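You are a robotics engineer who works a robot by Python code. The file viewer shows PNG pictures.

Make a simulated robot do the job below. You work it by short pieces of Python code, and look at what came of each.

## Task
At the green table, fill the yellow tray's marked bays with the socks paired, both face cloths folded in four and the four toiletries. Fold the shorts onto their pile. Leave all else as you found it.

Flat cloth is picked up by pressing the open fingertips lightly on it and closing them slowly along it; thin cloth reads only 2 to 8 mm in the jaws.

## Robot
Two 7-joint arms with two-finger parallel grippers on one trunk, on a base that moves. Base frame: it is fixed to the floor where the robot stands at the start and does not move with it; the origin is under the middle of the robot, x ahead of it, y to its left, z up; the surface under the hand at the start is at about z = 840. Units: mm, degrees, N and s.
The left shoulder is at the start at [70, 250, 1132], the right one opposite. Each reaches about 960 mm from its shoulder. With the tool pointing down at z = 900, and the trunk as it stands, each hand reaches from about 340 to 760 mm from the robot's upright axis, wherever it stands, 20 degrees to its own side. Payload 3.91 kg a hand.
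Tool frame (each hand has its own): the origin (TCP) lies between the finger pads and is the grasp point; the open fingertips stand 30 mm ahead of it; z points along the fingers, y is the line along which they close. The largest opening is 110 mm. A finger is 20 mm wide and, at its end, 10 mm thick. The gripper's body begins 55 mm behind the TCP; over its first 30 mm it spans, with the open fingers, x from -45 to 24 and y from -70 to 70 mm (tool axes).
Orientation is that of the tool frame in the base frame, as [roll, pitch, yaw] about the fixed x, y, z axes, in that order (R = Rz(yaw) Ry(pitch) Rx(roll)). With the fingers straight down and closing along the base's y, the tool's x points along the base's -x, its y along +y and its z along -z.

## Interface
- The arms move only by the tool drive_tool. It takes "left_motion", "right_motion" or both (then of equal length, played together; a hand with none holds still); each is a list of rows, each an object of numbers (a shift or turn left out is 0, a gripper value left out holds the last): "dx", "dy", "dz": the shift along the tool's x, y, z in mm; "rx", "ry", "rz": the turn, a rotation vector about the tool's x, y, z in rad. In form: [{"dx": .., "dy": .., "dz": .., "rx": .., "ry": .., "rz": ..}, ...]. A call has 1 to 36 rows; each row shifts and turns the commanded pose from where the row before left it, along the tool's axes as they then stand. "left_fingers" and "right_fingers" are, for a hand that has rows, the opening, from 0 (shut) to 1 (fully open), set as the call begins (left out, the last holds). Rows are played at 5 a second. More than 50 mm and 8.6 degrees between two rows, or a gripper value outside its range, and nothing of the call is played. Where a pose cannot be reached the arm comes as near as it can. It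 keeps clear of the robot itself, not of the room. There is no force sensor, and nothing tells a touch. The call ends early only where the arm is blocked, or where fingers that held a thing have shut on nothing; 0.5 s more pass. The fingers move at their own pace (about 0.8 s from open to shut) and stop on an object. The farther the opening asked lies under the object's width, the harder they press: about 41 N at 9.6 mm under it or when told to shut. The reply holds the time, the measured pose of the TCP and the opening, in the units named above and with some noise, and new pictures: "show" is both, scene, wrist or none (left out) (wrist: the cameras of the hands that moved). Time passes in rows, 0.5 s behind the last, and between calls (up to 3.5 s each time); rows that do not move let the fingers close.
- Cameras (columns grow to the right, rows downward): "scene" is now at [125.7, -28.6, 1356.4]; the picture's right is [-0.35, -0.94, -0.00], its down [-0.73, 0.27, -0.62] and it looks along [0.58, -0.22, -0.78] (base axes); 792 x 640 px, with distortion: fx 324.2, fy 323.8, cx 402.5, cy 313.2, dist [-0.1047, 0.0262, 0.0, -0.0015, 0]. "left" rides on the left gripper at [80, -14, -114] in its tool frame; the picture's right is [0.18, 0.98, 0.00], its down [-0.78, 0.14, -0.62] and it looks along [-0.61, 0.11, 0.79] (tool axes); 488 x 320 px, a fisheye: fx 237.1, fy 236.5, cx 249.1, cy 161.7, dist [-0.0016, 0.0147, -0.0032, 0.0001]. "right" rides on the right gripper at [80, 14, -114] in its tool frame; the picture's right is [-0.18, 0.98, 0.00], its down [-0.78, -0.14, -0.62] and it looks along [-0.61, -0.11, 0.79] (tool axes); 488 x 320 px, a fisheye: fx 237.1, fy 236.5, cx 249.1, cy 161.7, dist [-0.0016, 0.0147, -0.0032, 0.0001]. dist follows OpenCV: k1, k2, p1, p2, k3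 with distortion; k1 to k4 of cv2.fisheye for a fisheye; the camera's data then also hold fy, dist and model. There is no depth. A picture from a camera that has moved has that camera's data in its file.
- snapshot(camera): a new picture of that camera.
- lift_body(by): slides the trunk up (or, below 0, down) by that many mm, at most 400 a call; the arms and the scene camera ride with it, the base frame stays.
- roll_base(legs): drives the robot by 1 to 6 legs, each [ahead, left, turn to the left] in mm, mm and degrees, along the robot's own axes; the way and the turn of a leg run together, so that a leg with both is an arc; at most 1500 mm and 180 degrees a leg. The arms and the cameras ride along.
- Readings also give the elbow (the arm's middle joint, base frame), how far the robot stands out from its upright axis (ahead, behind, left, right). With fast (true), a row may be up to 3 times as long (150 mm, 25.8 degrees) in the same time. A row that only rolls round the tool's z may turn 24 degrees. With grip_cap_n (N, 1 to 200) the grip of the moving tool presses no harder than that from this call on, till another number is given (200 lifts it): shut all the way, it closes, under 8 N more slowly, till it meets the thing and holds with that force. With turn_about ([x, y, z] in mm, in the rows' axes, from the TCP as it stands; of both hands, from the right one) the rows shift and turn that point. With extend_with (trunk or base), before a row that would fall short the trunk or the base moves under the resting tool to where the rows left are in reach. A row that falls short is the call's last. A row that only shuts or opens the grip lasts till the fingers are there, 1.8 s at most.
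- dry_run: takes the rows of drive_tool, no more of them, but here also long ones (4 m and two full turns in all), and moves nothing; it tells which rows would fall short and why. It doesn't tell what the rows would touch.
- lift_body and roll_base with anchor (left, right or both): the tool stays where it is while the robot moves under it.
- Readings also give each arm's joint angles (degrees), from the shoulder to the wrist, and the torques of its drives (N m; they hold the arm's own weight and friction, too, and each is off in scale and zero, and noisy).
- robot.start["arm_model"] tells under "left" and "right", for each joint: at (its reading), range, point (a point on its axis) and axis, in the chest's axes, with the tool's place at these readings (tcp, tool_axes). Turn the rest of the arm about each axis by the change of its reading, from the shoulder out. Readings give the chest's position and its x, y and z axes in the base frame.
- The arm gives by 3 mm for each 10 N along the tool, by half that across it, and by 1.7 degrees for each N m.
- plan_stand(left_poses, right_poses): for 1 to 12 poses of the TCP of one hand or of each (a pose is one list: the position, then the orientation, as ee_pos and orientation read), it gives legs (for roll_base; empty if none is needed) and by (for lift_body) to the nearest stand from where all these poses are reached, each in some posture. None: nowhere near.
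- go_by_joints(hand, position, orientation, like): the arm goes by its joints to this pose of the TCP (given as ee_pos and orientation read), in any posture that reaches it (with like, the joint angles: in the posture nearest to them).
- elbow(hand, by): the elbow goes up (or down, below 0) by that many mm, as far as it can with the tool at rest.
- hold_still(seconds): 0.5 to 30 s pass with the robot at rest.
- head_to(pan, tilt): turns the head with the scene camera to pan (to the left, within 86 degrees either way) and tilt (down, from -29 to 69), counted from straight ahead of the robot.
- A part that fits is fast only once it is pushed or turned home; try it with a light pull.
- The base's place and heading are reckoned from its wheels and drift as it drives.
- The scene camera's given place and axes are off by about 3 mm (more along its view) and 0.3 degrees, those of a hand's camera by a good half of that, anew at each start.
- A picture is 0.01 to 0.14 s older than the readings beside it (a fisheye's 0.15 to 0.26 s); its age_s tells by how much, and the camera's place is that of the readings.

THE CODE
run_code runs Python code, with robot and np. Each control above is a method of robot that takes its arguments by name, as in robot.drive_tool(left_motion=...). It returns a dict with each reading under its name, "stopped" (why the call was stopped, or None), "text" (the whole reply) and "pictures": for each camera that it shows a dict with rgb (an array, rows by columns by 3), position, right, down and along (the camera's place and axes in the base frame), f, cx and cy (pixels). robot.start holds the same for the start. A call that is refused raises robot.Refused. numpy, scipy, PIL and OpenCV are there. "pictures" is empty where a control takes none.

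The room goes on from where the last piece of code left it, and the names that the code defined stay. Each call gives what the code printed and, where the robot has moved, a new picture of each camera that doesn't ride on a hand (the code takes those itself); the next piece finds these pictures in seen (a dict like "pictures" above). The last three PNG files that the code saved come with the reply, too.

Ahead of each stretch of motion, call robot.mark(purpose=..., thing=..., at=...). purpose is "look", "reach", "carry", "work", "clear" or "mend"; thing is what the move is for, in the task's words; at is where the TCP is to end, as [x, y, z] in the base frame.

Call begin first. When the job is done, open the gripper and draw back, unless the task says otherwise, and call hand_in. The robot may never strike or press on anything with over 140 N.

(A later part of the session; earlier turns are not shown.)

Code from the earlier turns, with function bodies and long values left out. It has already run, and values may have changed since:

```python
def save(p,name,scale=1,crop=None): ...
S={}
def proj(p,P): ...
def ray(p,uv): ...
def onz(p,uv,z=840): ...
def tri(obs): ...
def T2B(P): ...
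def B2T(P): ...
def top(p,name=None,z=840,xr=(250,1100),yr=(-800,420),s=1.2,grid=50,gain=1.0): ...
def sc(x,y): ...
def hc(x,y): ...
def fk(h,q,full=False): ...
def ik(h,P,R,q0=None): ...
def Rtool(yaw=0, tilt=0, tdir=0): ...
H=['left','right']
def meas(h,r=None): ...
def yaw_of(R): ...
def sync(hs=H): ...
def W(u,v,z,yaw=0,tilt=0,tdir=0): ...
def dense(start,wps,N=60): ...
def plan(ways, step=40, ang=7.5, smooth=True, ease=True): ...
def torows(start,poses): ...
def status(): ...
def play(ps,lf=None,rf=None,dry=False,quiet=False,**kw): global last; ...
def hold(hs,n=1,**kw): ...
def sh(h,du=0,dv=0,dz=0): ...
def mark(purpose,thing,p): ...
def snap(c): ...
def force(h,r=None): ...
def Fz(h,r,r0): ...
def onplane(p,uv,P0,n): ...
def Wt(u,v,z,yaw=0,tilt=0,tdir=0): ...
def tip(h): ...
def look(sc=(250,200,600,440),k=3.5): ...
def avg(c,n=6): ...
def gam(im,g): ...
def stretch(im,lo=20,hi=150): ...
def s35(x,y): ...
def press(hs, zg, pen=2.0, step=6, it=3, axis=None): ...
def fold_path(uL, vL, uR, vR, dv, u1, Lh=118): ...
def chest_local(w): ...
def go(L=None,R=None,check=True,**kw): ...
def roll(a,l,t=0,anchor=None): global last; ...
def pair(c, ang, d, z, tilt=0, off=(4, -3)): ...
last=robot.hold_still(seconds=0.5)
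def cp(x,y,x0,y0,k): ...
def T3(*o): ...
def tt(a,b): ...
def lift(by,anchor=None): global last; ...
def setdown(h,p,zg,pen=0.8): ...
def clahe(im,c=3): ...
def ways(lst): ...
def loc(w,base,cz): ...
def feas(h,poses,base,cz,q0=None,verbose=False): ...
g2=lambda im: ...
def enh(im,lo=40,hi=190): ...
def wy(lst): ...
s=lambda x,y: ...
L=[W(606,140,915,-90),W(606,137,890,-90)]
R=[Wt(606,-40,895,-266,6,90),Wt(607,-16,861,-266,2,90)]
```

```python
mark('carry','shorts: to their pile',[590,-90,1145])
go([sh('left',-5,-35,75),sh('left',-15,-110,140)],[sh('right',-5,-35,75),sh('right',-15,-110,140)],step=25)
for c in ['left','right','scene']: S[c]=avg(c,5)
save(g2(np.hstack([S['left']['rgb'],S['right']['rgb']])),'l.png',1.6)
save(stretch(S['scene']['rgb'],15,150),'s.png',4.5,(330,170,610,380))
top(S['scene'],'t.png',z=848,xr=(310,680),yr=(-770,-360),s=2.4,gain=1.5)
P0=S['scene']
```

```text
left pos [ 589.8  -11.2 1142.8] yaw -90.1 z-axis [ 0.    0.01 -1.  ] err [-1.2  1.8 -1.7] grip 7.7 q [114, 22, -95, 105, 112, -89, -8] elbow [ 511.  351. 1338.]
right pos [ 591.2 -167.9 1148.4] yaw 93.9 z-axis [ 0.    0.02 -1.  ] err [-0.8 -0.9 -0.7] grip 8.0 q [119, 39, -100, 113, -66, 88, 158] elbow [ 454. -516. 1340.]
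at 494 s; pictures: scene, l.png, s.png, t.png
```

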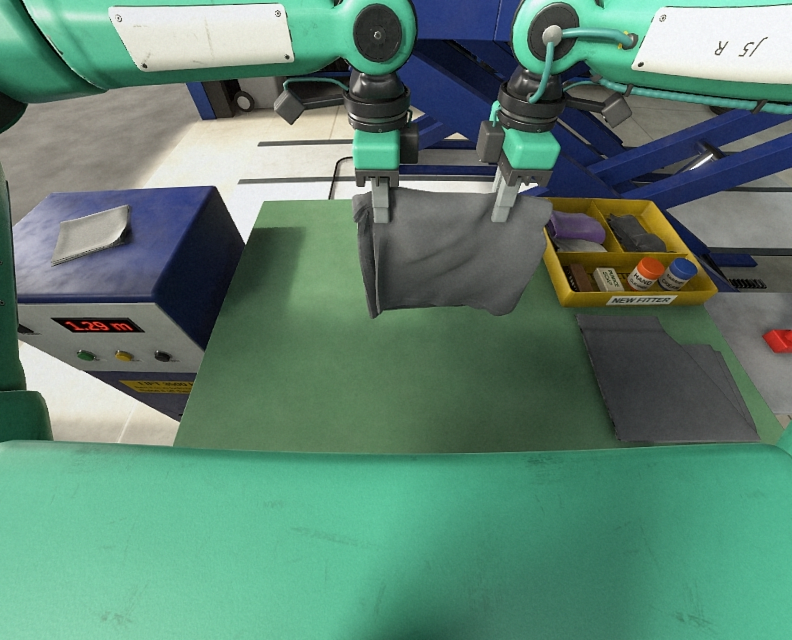

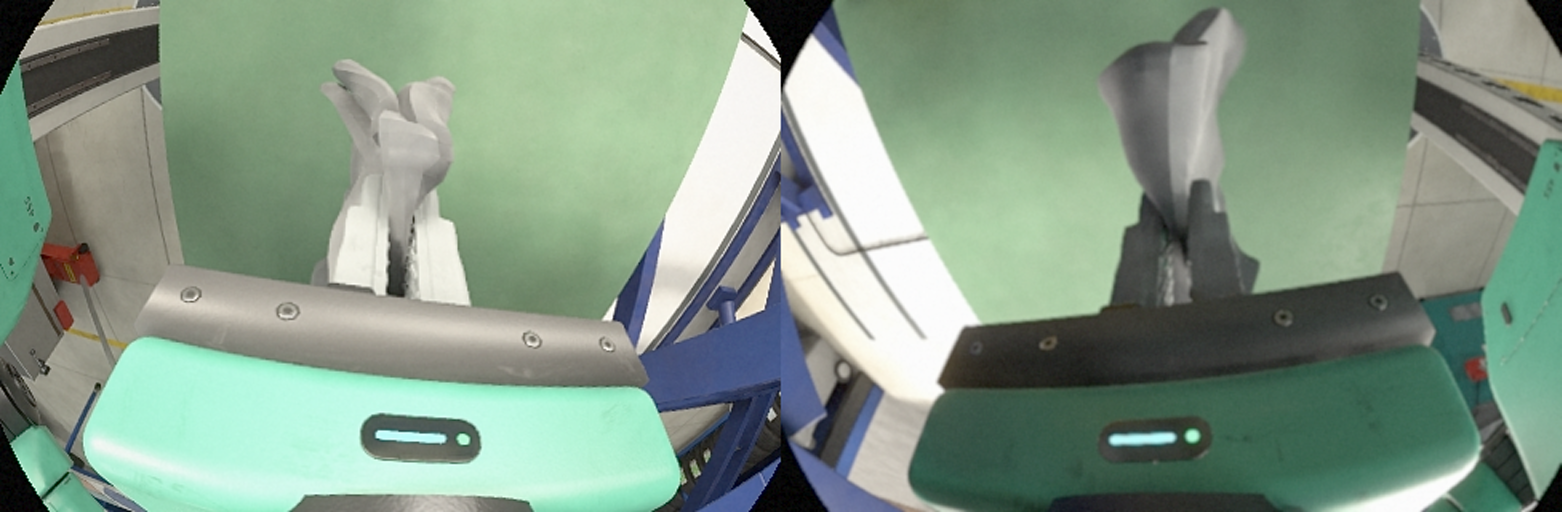

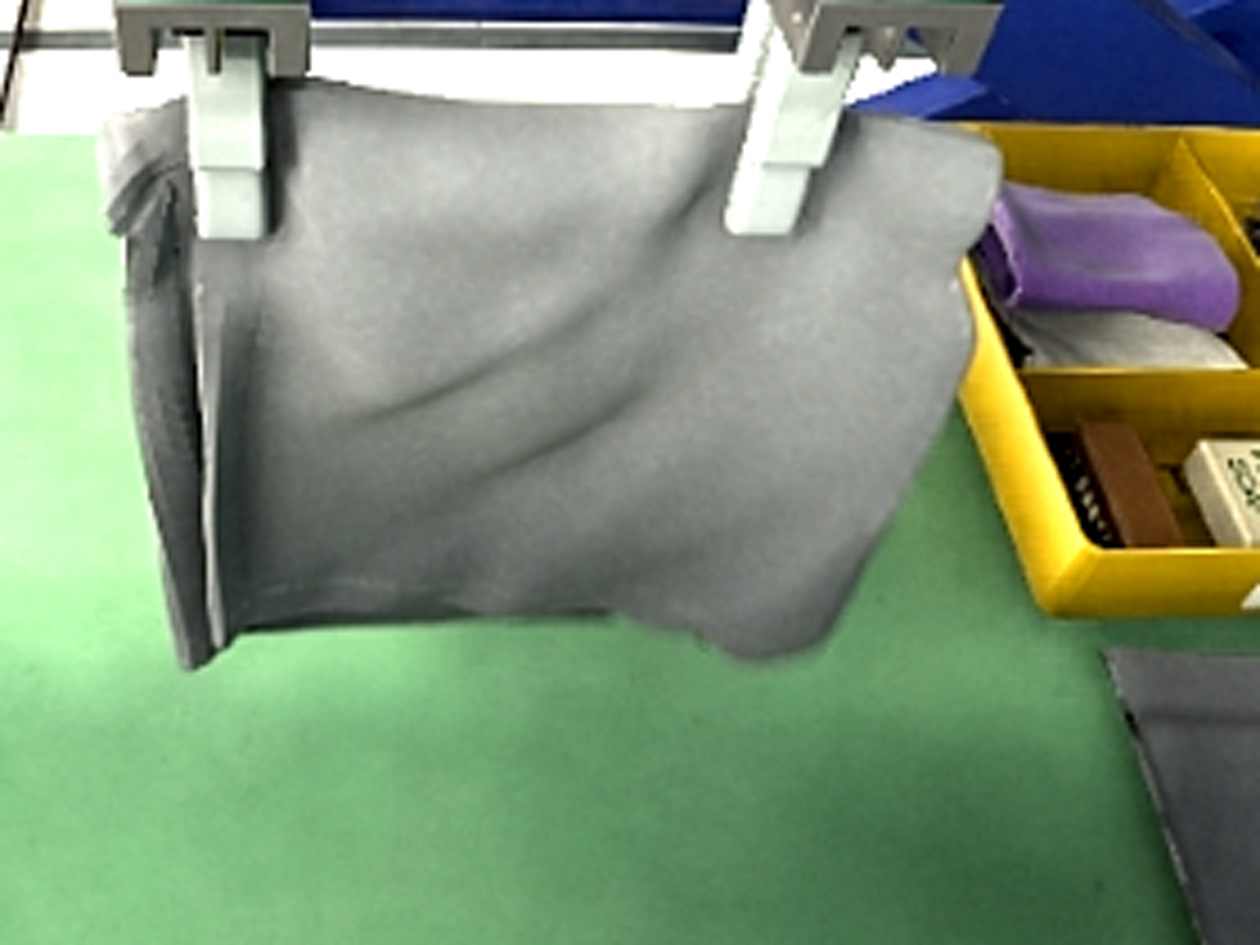

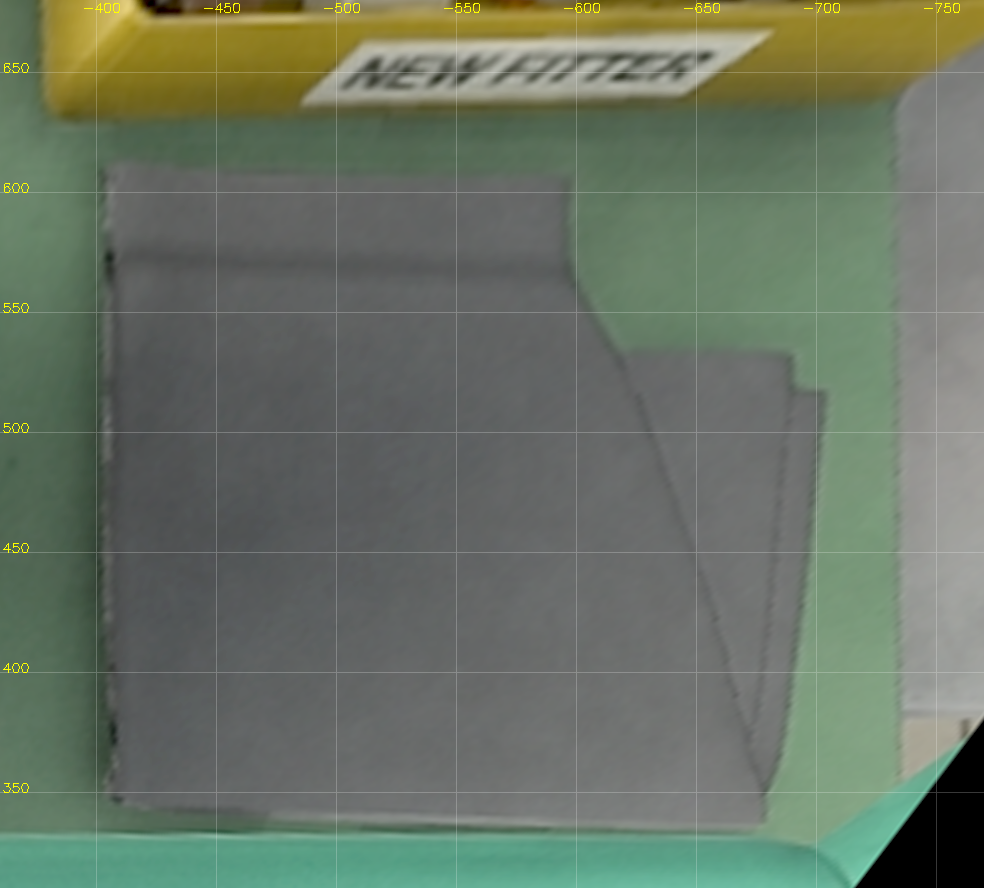

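```python
tr=[(450,1115,6),(592,1075,14),(585,1045,18),(490,955,30),(392,864,42),(365,872,38),(350,930,20)]
for base in [(-130,-420,0)]:
    for h,v,y in (('left',-460,-90),('right',-616,-266)):
        print(feas(h,[Wt(u,v,z,y,t,0) for u,z,t in tr],base,1187,verbose=True)[:2])
```

```text
left [ 447. -460. 1145.] [112.  11. -97.  87. 106. -87. -15.] 0.0 elbow [ 304. -108. 1335.]
left [ 585. -460. 1104.] [ 106.    5. -102.   65.   97.  -80.  -31.] 0.0 elbow [ 321. -156. 1297.]
left [ 576. -460. 1074.] [ 105.    6. -104.   72.   92.  -75.  -25.] 0.0 elbow [ 322. -143. 1290.]
left [ 475. -460.  981.] [ 101.   11. -110.  100.   67.  -72.    6.] 0.0 elbow [ 326. -111. 1261.]
left [ 372. -460.  886.] [  92.    6. -118.  115.   40.  -83.   32.] 0.0 elbow [ 336. -142. 1192.]
left [ 347. -460.  896.] [  92.    7. -116.  118.   45.  -85.   32.] 0.0 elbow [ 336. -140. 1196.]
left [ 340. -460.  958.] [  95.   12. -103.  116.   70.  -82.   16.] 0.0 elbow [ 330. -103. 1219.]
(np.float64(0.002559703352429763), np.float64(27.578909776636294))
right [ 447. -616. 1145.] [ 117.   42. -104.  103.  -75.   87.  145.] 0.0 elbow [ 214. -922. 1325.]
right [ 585. -616. 1104.] [ 110.   33. -106.   82.  -83.   78.  134.] 0.0 elbow [ 264. -870. 1300.]
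right [ 576. -616. 1074.] [ 108.   35. -108.   88.  -89.   72.  139.] 0.0 elbow [ 258. -884. 1289.]
right [ 475. -616.  981.] [ 101.   46. -110.  116. -119.   67.  165.] 0.0 elbow [ 224. -942. 1238.]
right [ 372. -616.  886.] [  56.   53.  -84.  133. -160.   82.  169.] 0.0 elbow [ 152. -975. 1048.]
right [ 347. -616.  896.] [  57.   54.  -83.  136. -155.   85.  169.] 0.0 elbow [ 150. -979. 1053.]
right [ 340. -616.  958.] [  66.   52.  -74.  134. -122.   94.  163.] 0.0 elbow [ 178. -972. 1090.]
(np.float64(0.005846604453392705), np.float64(3.0000000000000284))
at 494 s; pictures: none, as the robot has not moved
```

```python
tr=[(450,1115,6),(592,1075,14),(585,1045,18),(490,955,28),(392,864,38),(365,872,34),(350,930,18)]
for base in [(-130,-420,0),(-170,-400,0),(-170,-340,0),(-140,-330,0),(-80,-300,-20),(-110,-300,-15),(-60,-260,-25),(-90,-340,-20)]:
  for cz in (1187,1130):
    o=[]
    for h,v,y in (('left',-460,-90),('right',-616,-264)):
        P=[Wt(u,v,z,y,t,0) for u,z,t in tr]
        e,m,q=feas(h,P,base,cz); q5=feas(h,P[:5],base,cz)[2]
        o+=[round(e),round(m),q5.round()]
    print(base,cz,o)
```

```text
(-130, -420, 0) 1187 [0, 28, array([  93.,    7., -117.,  114.,   45.,  -81.,   29.]), 0, 3, array([  64.,   53.,  -90.,  132., -153.,   80.,  169.])]
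(-130, -420, 0) 1130 [0, 23, array([  99.,    8., -113.,  117.,   52.,  -81.,   28.]), 0, 3, array([  73.,   54.,  -90.,  135., -144.,   83.,  169.])]
(-170, -400, 0) 1187 [0, 20, array([  93.,    5., -117.,  106.,   47.,  -76.,   25.]), 0, 3, array([  74.,   54.,  -98.,  126., -149.,   72.,  169.])]
(-170, -400, 0) 1130 [0, 19, array([  99.,    6., -114.,  109.,   54.,  -77.,   23.]), 0, 3, array([  85.,   55., -101.,  129., -141.,   73.,  169.])]
(-170, -340, 0) 1187 [0, 10, array([  95.,   -5., -118.,   98.,   53.,  -74.,   27.]), 0, 3, array([  85.,   61., -112.,  126., -148.,   62.,  169.])]
(-170, -340, 0) 1130 [0, 8, array([ 102.,   -4., -115.,  101.,   59.,  -74.,   25.]), 0, 7, array([  94.,   63., -112.,  129., -139.,   64.,  165.])]
(-140, -330, 0) 1187 [0, 13, array([  96.,   -7., -118.,  101.,   53.,  -76.,   31.]), 0, 3, array([  83.,   65., -111.,  131., -151.,   63.,  169.])]
(-140, -330, 0) 1130 [0, 11, array([ 102.,   -6., -115.,  103.,   60.,  -77.,   29.]), 0, 6, array([  94.,   67., -113.,  134., -141.,   65.,  166.])]
(-80, -300, -20) 1187 [0, 26, array([  96.,    6., -120.,  116.,   54.,  -89.,   49.]), 0, 10, array([  83.,   47., -109.,  126., -147.,   60.,  162.])]
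(-80, -300, -20) 1130 [0, 23, array([ 102.,    7., -116.,  119.,   61.,  -89.,   47.]), 0, 13, array([  90.,   48., -107.,  129., -138.,   62.,  159.])]
(-110, -300, -15) 1187 [0, 26, array([  96.,    3., -119.,  110.,   54.,  -84.,   42.]), 0, 10, array([  83.,   51., -109.,  124., -146.,   59.,  162.])]
(-110, -300, -15) 1130 [0, 23, array([ 102.,    4., -116.,  113.,   60.,  -85.,   40.]), 0, 13, array([  91.,   52., -108.,  127., -138.,   62.,  159.])]
(-60, -260, -25) 1187 [0, 25, array([  97.,    3., -120.,  115.,   58.,  -90.,   54.]), 0, 18, array([  82.,   48., -107.,  124., -145.,   56.,  154.])]
(-60, -260, -25) 1130 [0, 23, array([ 104.,    4., -117.,  118.,   65.,  -90.,   52.]), 0, 19, array([  89.,   49., -105.,  127., -136.,   58.,  152.])]
(-90, -340, -20) 1187 [0, 24, array([  94.,   13., -119.,  122.,   50.,  -91.,   47.]), 0, 5, array([  84.,   40., -110.,  125., -147.,   63.,  167.])]
(-90, -340, -20) 1130 [0, 22, array([ 101.,   14., -116.,  125.,   57.,  -91.,   46.]), 0, 7, array([  91.,   41., -108.,  128., -139.,   65.,  165.])]
at 494 s; pictures: none, as the robot has not moved
```

```python
mark('carry','shorts: to their pile',[590,-538,1110])
roll(-104,-256,-25); status()
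S['scene']=avg('scene',6)
top(S['scene'],'t.png',z=848,xr=(280,700),yr=(-780,-340),s=2.2,gain=1.5)
```

```text
base [ -63.8 -262.1] -24.9 None
left pos [ 395.6 -449.3 1142.7] yaw -115.0 z-axis [ 0.01  0.01 -1.  ] err [0. 0. 0.] grip 7.7 q [114, 22, -95, 105, 112, -89, -9] elbow [ 477.  -88. 1338.]
right pos [ 331.2 -592.  1148.4] yaw 68.6 z-axis [ 0.01  0.02 -1.  ] err [0. 0. 0.] grip 7.9 q [119, 39, -100, 113, -66, 88, 158] elbow [  60. -852. 1340.]
at 497 s; pictures: scene, t.png
```

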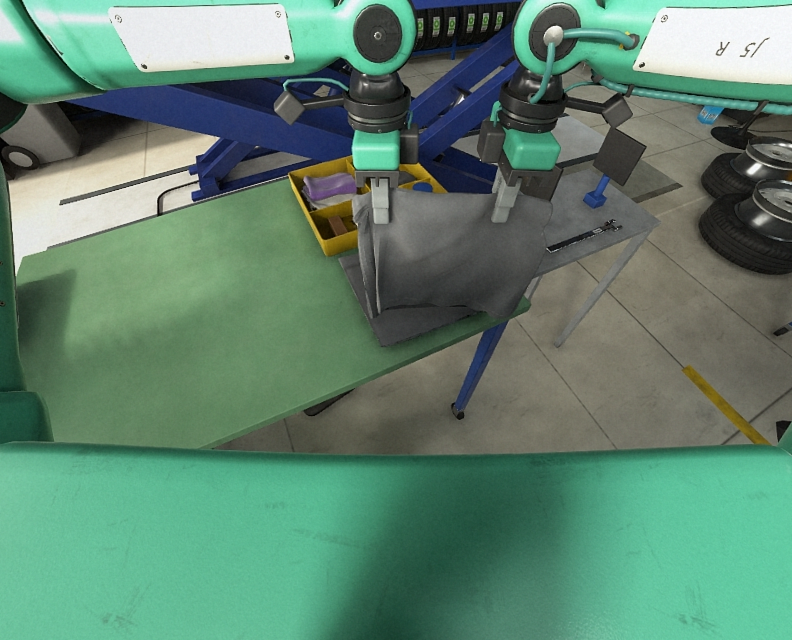

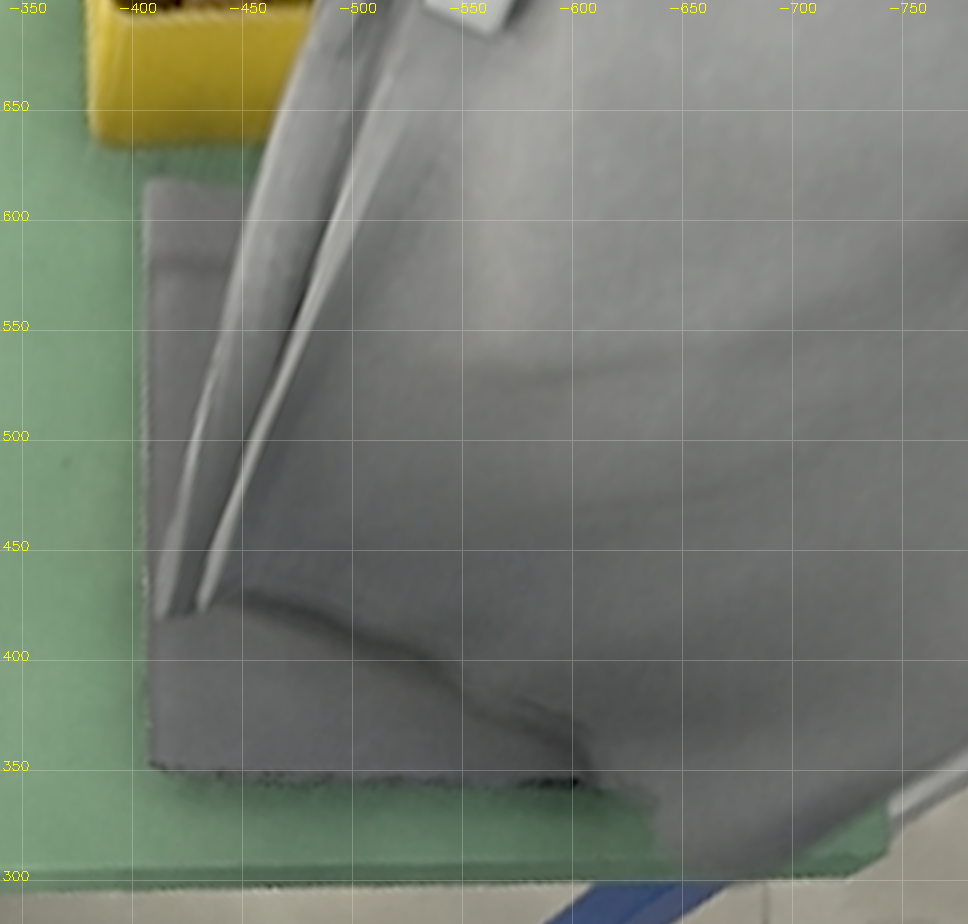

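```python
B1={c:avg(c,5) for c in H}; B1['scene']=S['scene']
L=[Wt(480,-455,1116,-101,5,0),Wt(572,-460,1105,-91,11,0)]
R=[Wt(452,-609,1118,-277,5,0),Wt(569,-617,1107,-267,11,0)]
go(L,R,step=30)
for c in ['left','right','scene']: S[c]=avg(c,6)
a=top(S['left'],z=850,xr=(280,700),yr=(-560,-340),s=2.2,gain=1.5)
b=top(S['right'],z=850,xr=(280,700),yr=(-780,-540),s=2.2,gain=1.5)
save(np.hstack([a,b]),'t.png')
save(g2(np.hstack([S['left']['rgb'],S['right']['rgb']])),'l.png',1.6)
save(stretch(S['scene']['rgb'],15,170),'s.png',4.5,(280,130,560,370))
```

```text
left pos [ 567.1 -459.7 1133.8] yaw -91.3 z-axis [ 0.19 -0.   -0.98] err [ 0.8  0.3 -0.6] grip 7.7 q [113, 22, -103, 86, 100, -87, -5] elbow [ 480.  -89. 1329.]
right pos [ 564.2 -616.5 1136.1] yaw 93.1 z-axis [ 0.19  0.   -0.98] err [ 0.9  0.5 -0.3] grip 7.9 q [108, 18, -99, 72, -78, 83, 115] elbow [ 187. -770. 1303.]
at 502 s; pictures: scene, t.png, l.png, s.png
```

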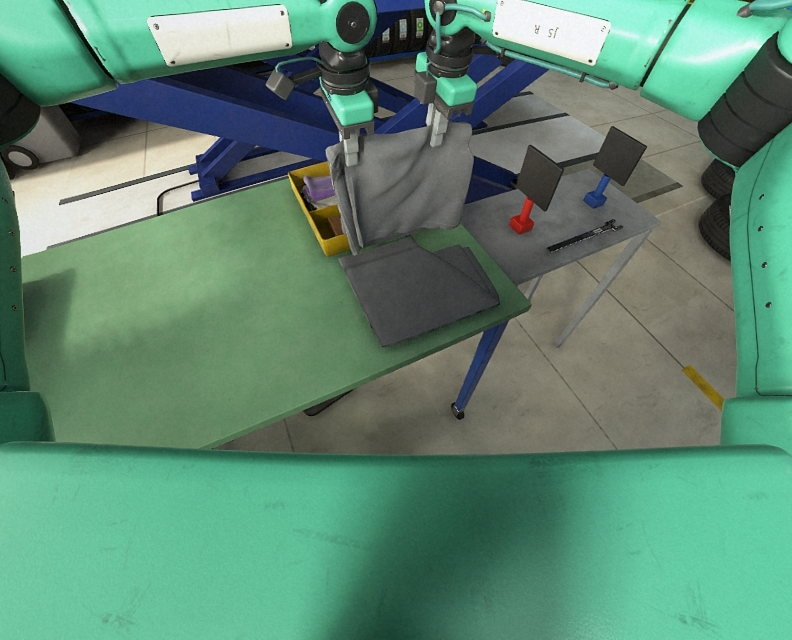

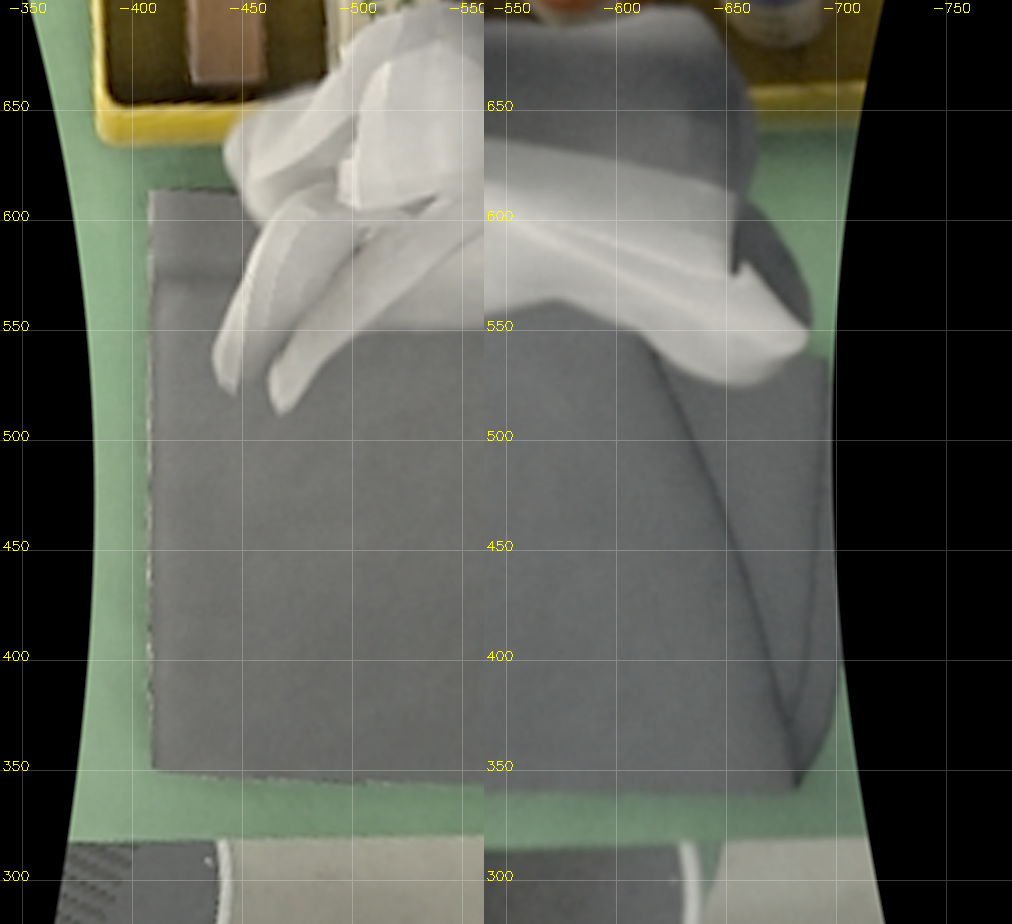

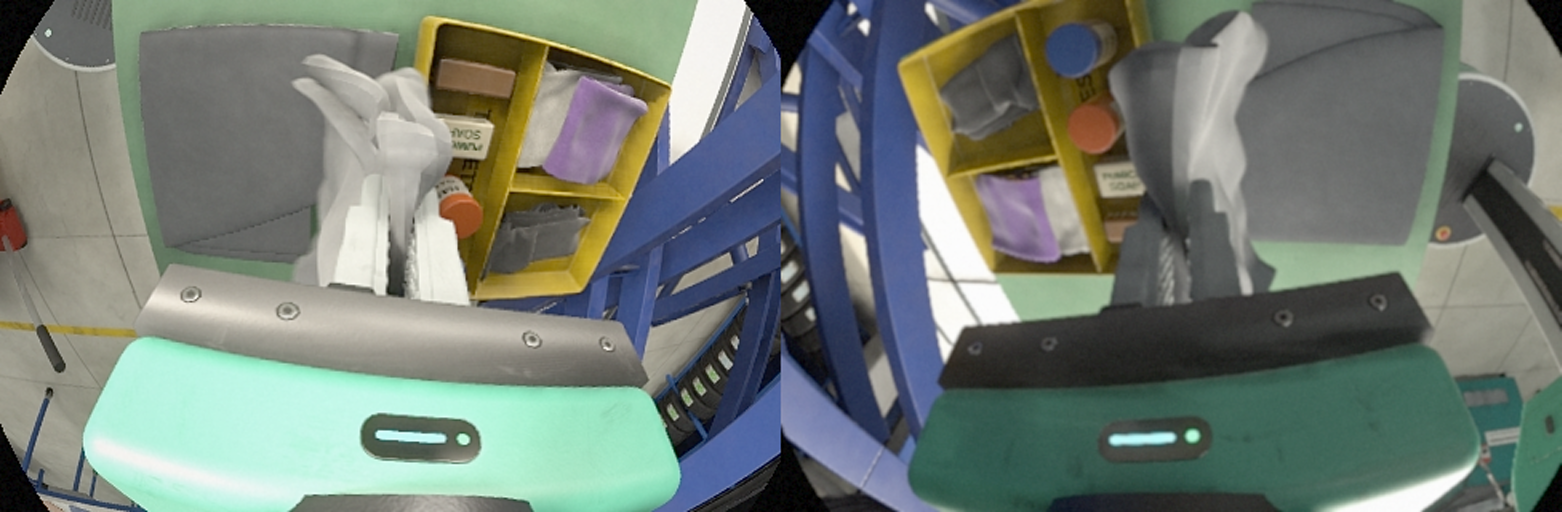

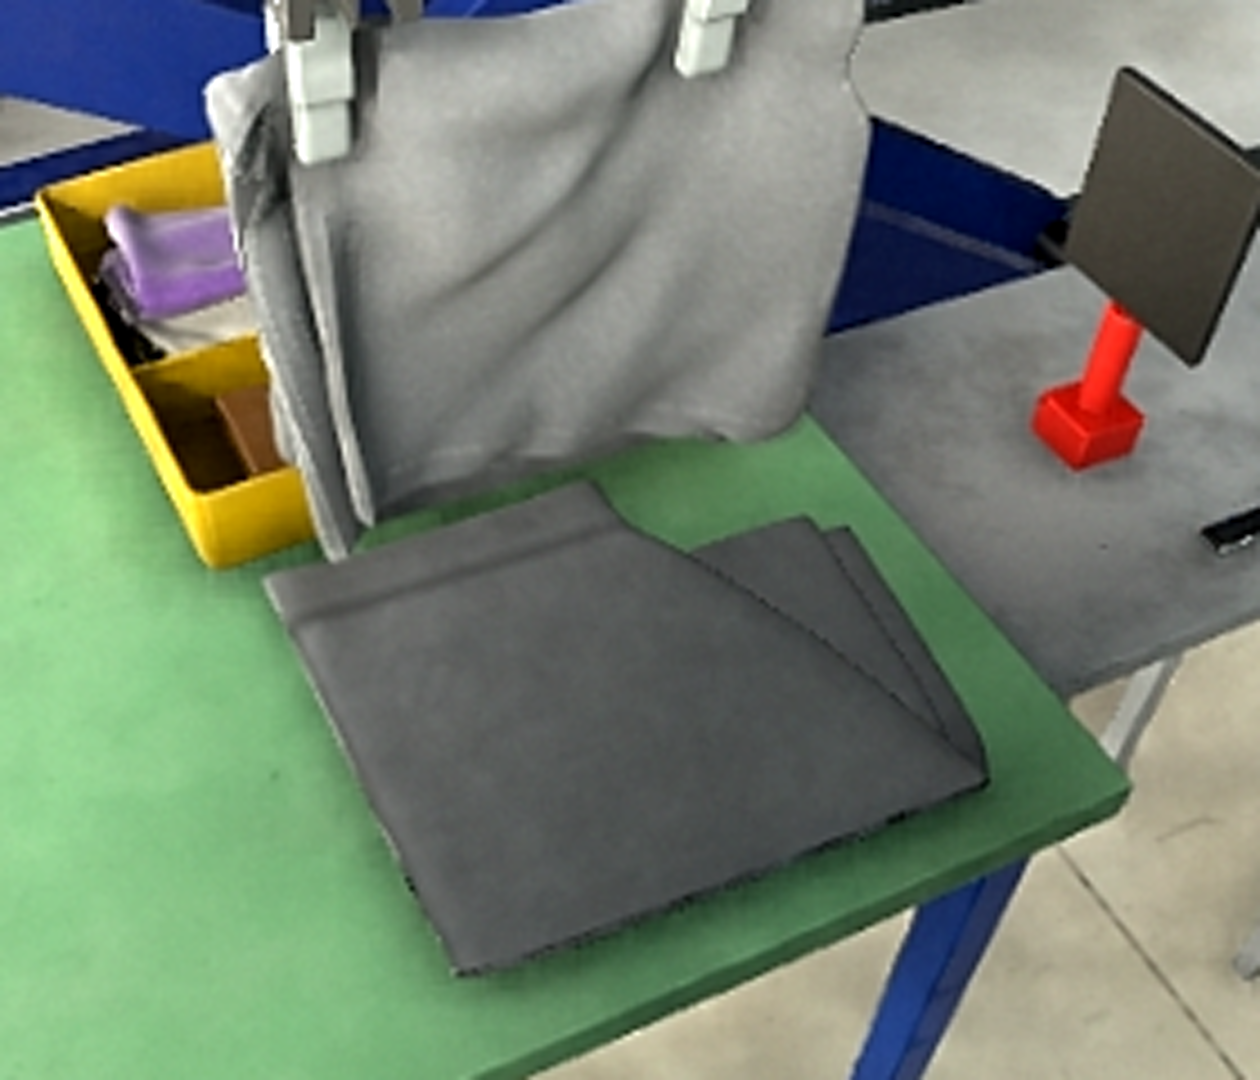

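```python
s=lambda x,y:np.array([280+(x+.5)/4.5-.5,130+(y+.5)/4.5-.5]); l=lambda x,y:np.array([(x+.5)/1.6-.5,(y+.5)/1.6-.5]); r=lambda x,y:l(x-781,y)
for nm,o in [('hem corner',[(S['left'],l(305,62)),(S['scene'],s(338,558))]),
             ('pile near-left',[(S['left'],l(140,32)),(S['scene'],s(455,972)),(S['right'],r(1404,244))]),
             ('pile near-left LR',[(S['left'],l(140,32)),(S['right'],r(1404,244))]),
             ('pile near-right LR',[(S['left'],l(167,247)),(S['right'],r(1443,28))]),
             ('pile far-left',[(S['left'],l(398,33)),(S['scene'],s(263,578))])]:
    X,e=tri(o); print(nm,B2T(X).round(),e)
def wy(lst): return [Wt(u+1.5,v,z,-91,t,0) for u,v,z,t in lst],[Wt(u-1.5,v-157,z,-267,t,0) for u,v,z,t in lst]
L,R=wy([(588,-458,1062,15),(570,-458,1030,19),(480,-458,945,29),(400,-458,872,38),(388,-458,864,39)])
go(L,R,dry=True)
L2,R2=wy([(362,-458,868,36),(345,-458,895,26),(345,-458,950,12)])
go(L+L2,R+R2,dry=True)
```

```text
hem corner [ 527. -429.  936.] [array([ 0.2, -1.8]), array([ 1.1, -0.4])]
pile near-left [ 350. -409.  852.] [array([-0.7,  0.2]), array([1.5, 0.6]), array([-1.6,  1. ])]
pile near-left LR [ 347. -409.  848.] [array([-1.2,  0.2]), array([-0.9, -0.2])]
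pile near-right LR [ 342. -681.  848.] [array([-1.1,  0.3]), array([-1.4, -0.2])]
pile far-left [ 613. -406.  853.] [array([ 0.1, -0.5]), array([ 0.3, -0.1])]
10 rows: every row is in reach
14 rows: every row is in reach
at 505 s; pictures: scene
```

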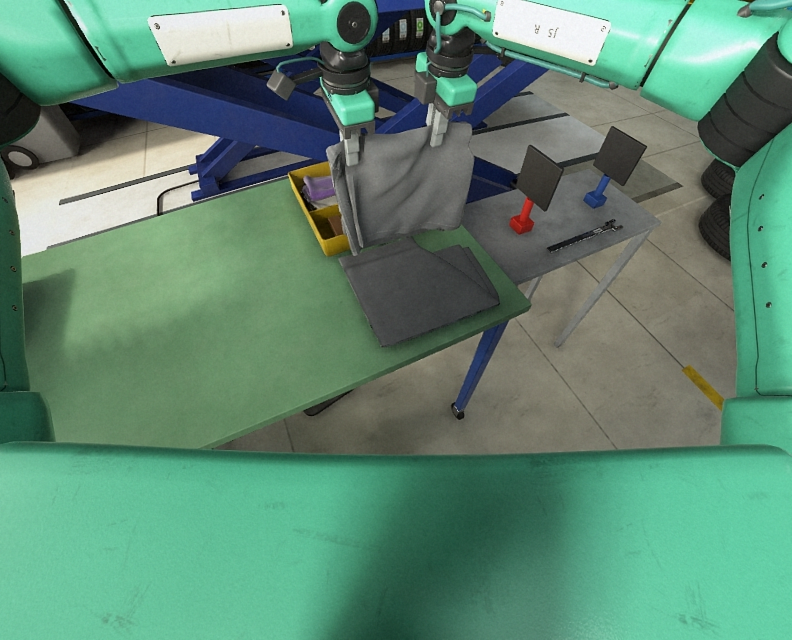

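```python
mark('carry','shorts: onto their pile',[374,-535,890])
L,R=wy([(578,-457,1066,14),(572,-457,1045,16),(550,-457,1019,19),(470,-457,940,29),(408,-457,878,37),(393,-457,868,39)])
r0=last
go(L,R,step=24)
for c in ['left','right','scene']: S[c]=avg(c,5)
save(g2(np.hstack([S['left']['rgb'],S['right']['rgb']])),'l.png',1.6)
save(stretch(S['scene']['rgb'],15,170),'s.png',5,(300,190,560,390))
```

```text
left pos [ 375.4 -458.2  891.8] yaw -91.5 z-axis [ 0.63 -0.   -0.77] err [-0.2 -1.2  0.5] grip 7.7 q [99, 3, -122, 116, 58, -89, 54] elbow [ 469. -229. 1239.]
right pos [ 372.  -615.   891.7] yaw 93.8 z-axis [ 0.63  0.   -0.78] err [-0.6 -1.   0.4] grip 7.9 q [82, 48, -106, 125, -146, 57, 159] elbow [  30. -894. 1142.]
at 508 s; pictures: scene, l.png, s.png
```

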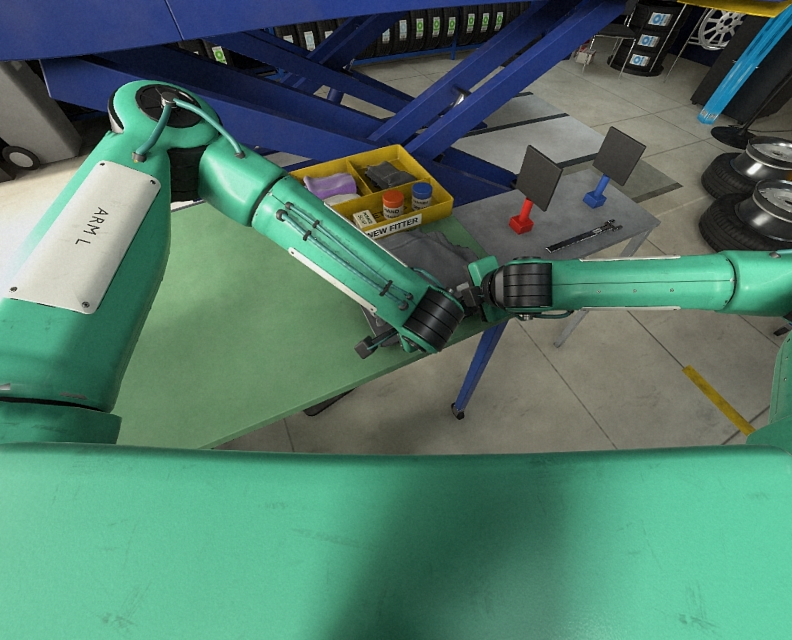

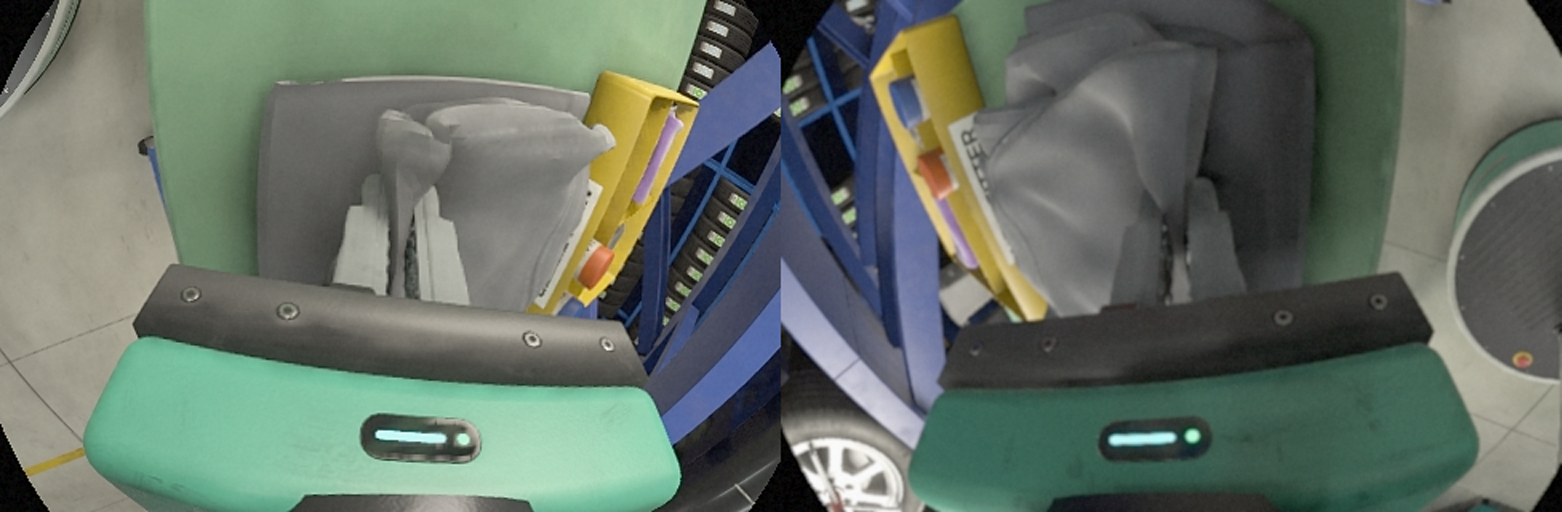

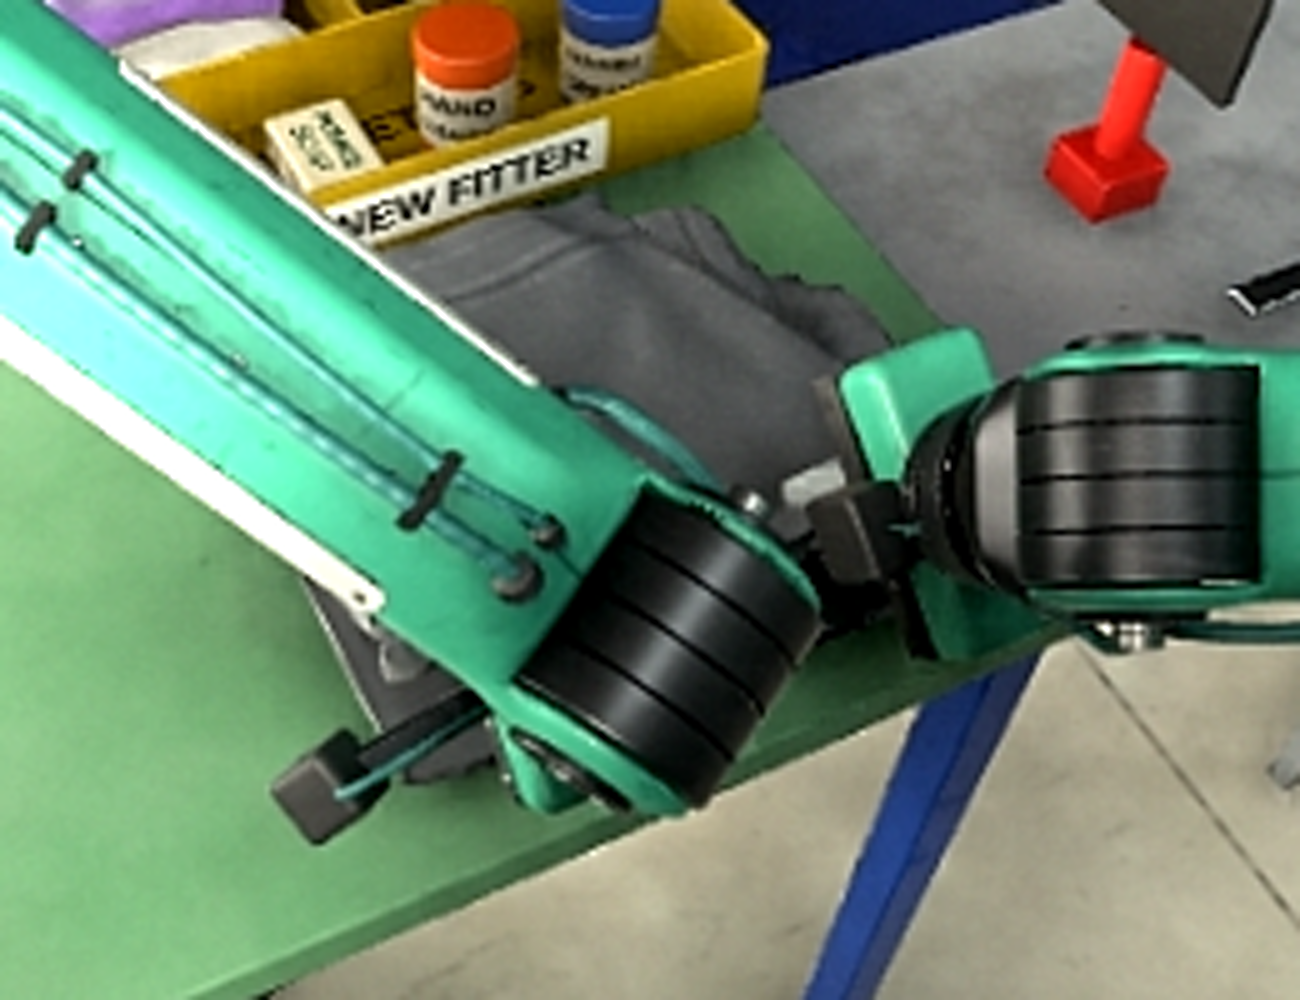

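```python
print('pile near-left',B2T(onz(S['left'],np.array([l(275,83)]),849)).round(),'near-right',B2T(onz(S['right'],np.array([r(1313,38)]),849)).round() if callable(r) else None)
a=top(S['left'],z=855,xr=(280,700),yr=(-560,-340),s=2.2,gain=1.5)
b=top(S['right'],z=855,xr=(280,700),yr=(-780,-540),s=2.2,gain=1.7)
save(np.hstack([a,b]),'t.png')
```

```text
pile near-left [[ 346. -408.  849.]] near-right [[ 339. -682.  849.]]
at 508 s; pictures: t.png
```

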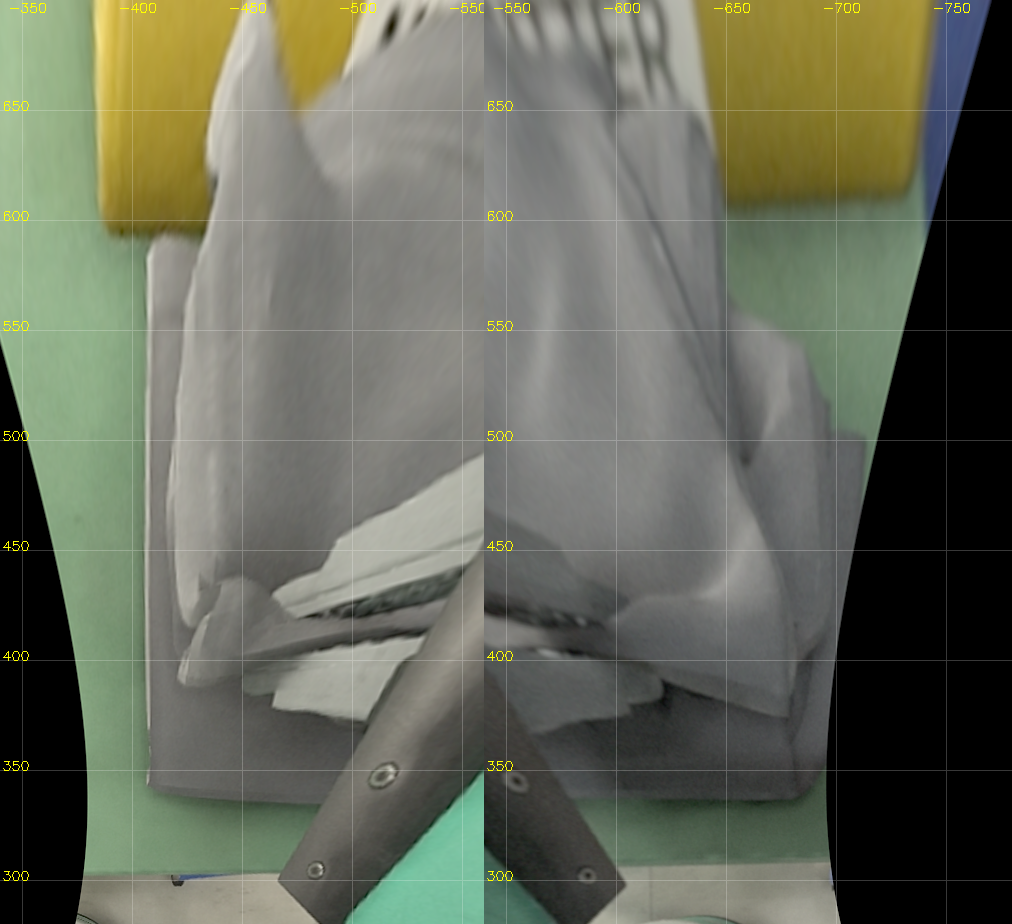

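```python
L,R=wy([(368,-457,871,37),(346,-457,882,32),(338,-457,920,22)])
L+=[Wt(350,-400,985,-92,10,0),Wt(370,-290,1040,-95)]
R+=[Wt(345,-640,985,-264,10,0),Wt(340,-700,1050,-255)]
if go(L,R,dry=True):
    mark('clear','shorts',[355,-495,1075])
    hold(H,2,lf=26,rf=26,quiet=True)
    go(L[:3],R[:3],step=16,quiet=True)
    go(L[3:],R[3:],lf=110,rf=110,step=34)
    for c in ['left','right','scene']: S[c]=avg(c,8)
    save(g2(np.hstack([S['left']['rgb'],S['right']['rgb']])),'l.png',1.6)
    save(stretch(S['scene']['rgb'],15,170),'s.png',5,(280,135,550,365))
    top(S['scene'],'t.png',z=858,xr=(280,700),yr=(-780,-340),s=2.2,gain=1.5)
```

```text
10 rows: every row is in reach
left pos [ 371.2 -289.6 1070. ] yaw -94.9 z-axis [ 0. -0. -1.] err [1.2 0.4 0. ] grip 109.9 q [109, 46, -96, 132, 104, -87, 15] elbow [ 473.   68. 1278.]
right pos [ 340.7 -699.6 1079.8] yaw 105.1 z-axis [-0.  0. -1.] err [ 0.7  0.4 -0.2] grip 109.7 q [104, 49, -94, 109, -79, 93, 110] elbow [  23. -893. 1251.]
at 514 s; pictures: scene, l.png, s.png, t.png
```

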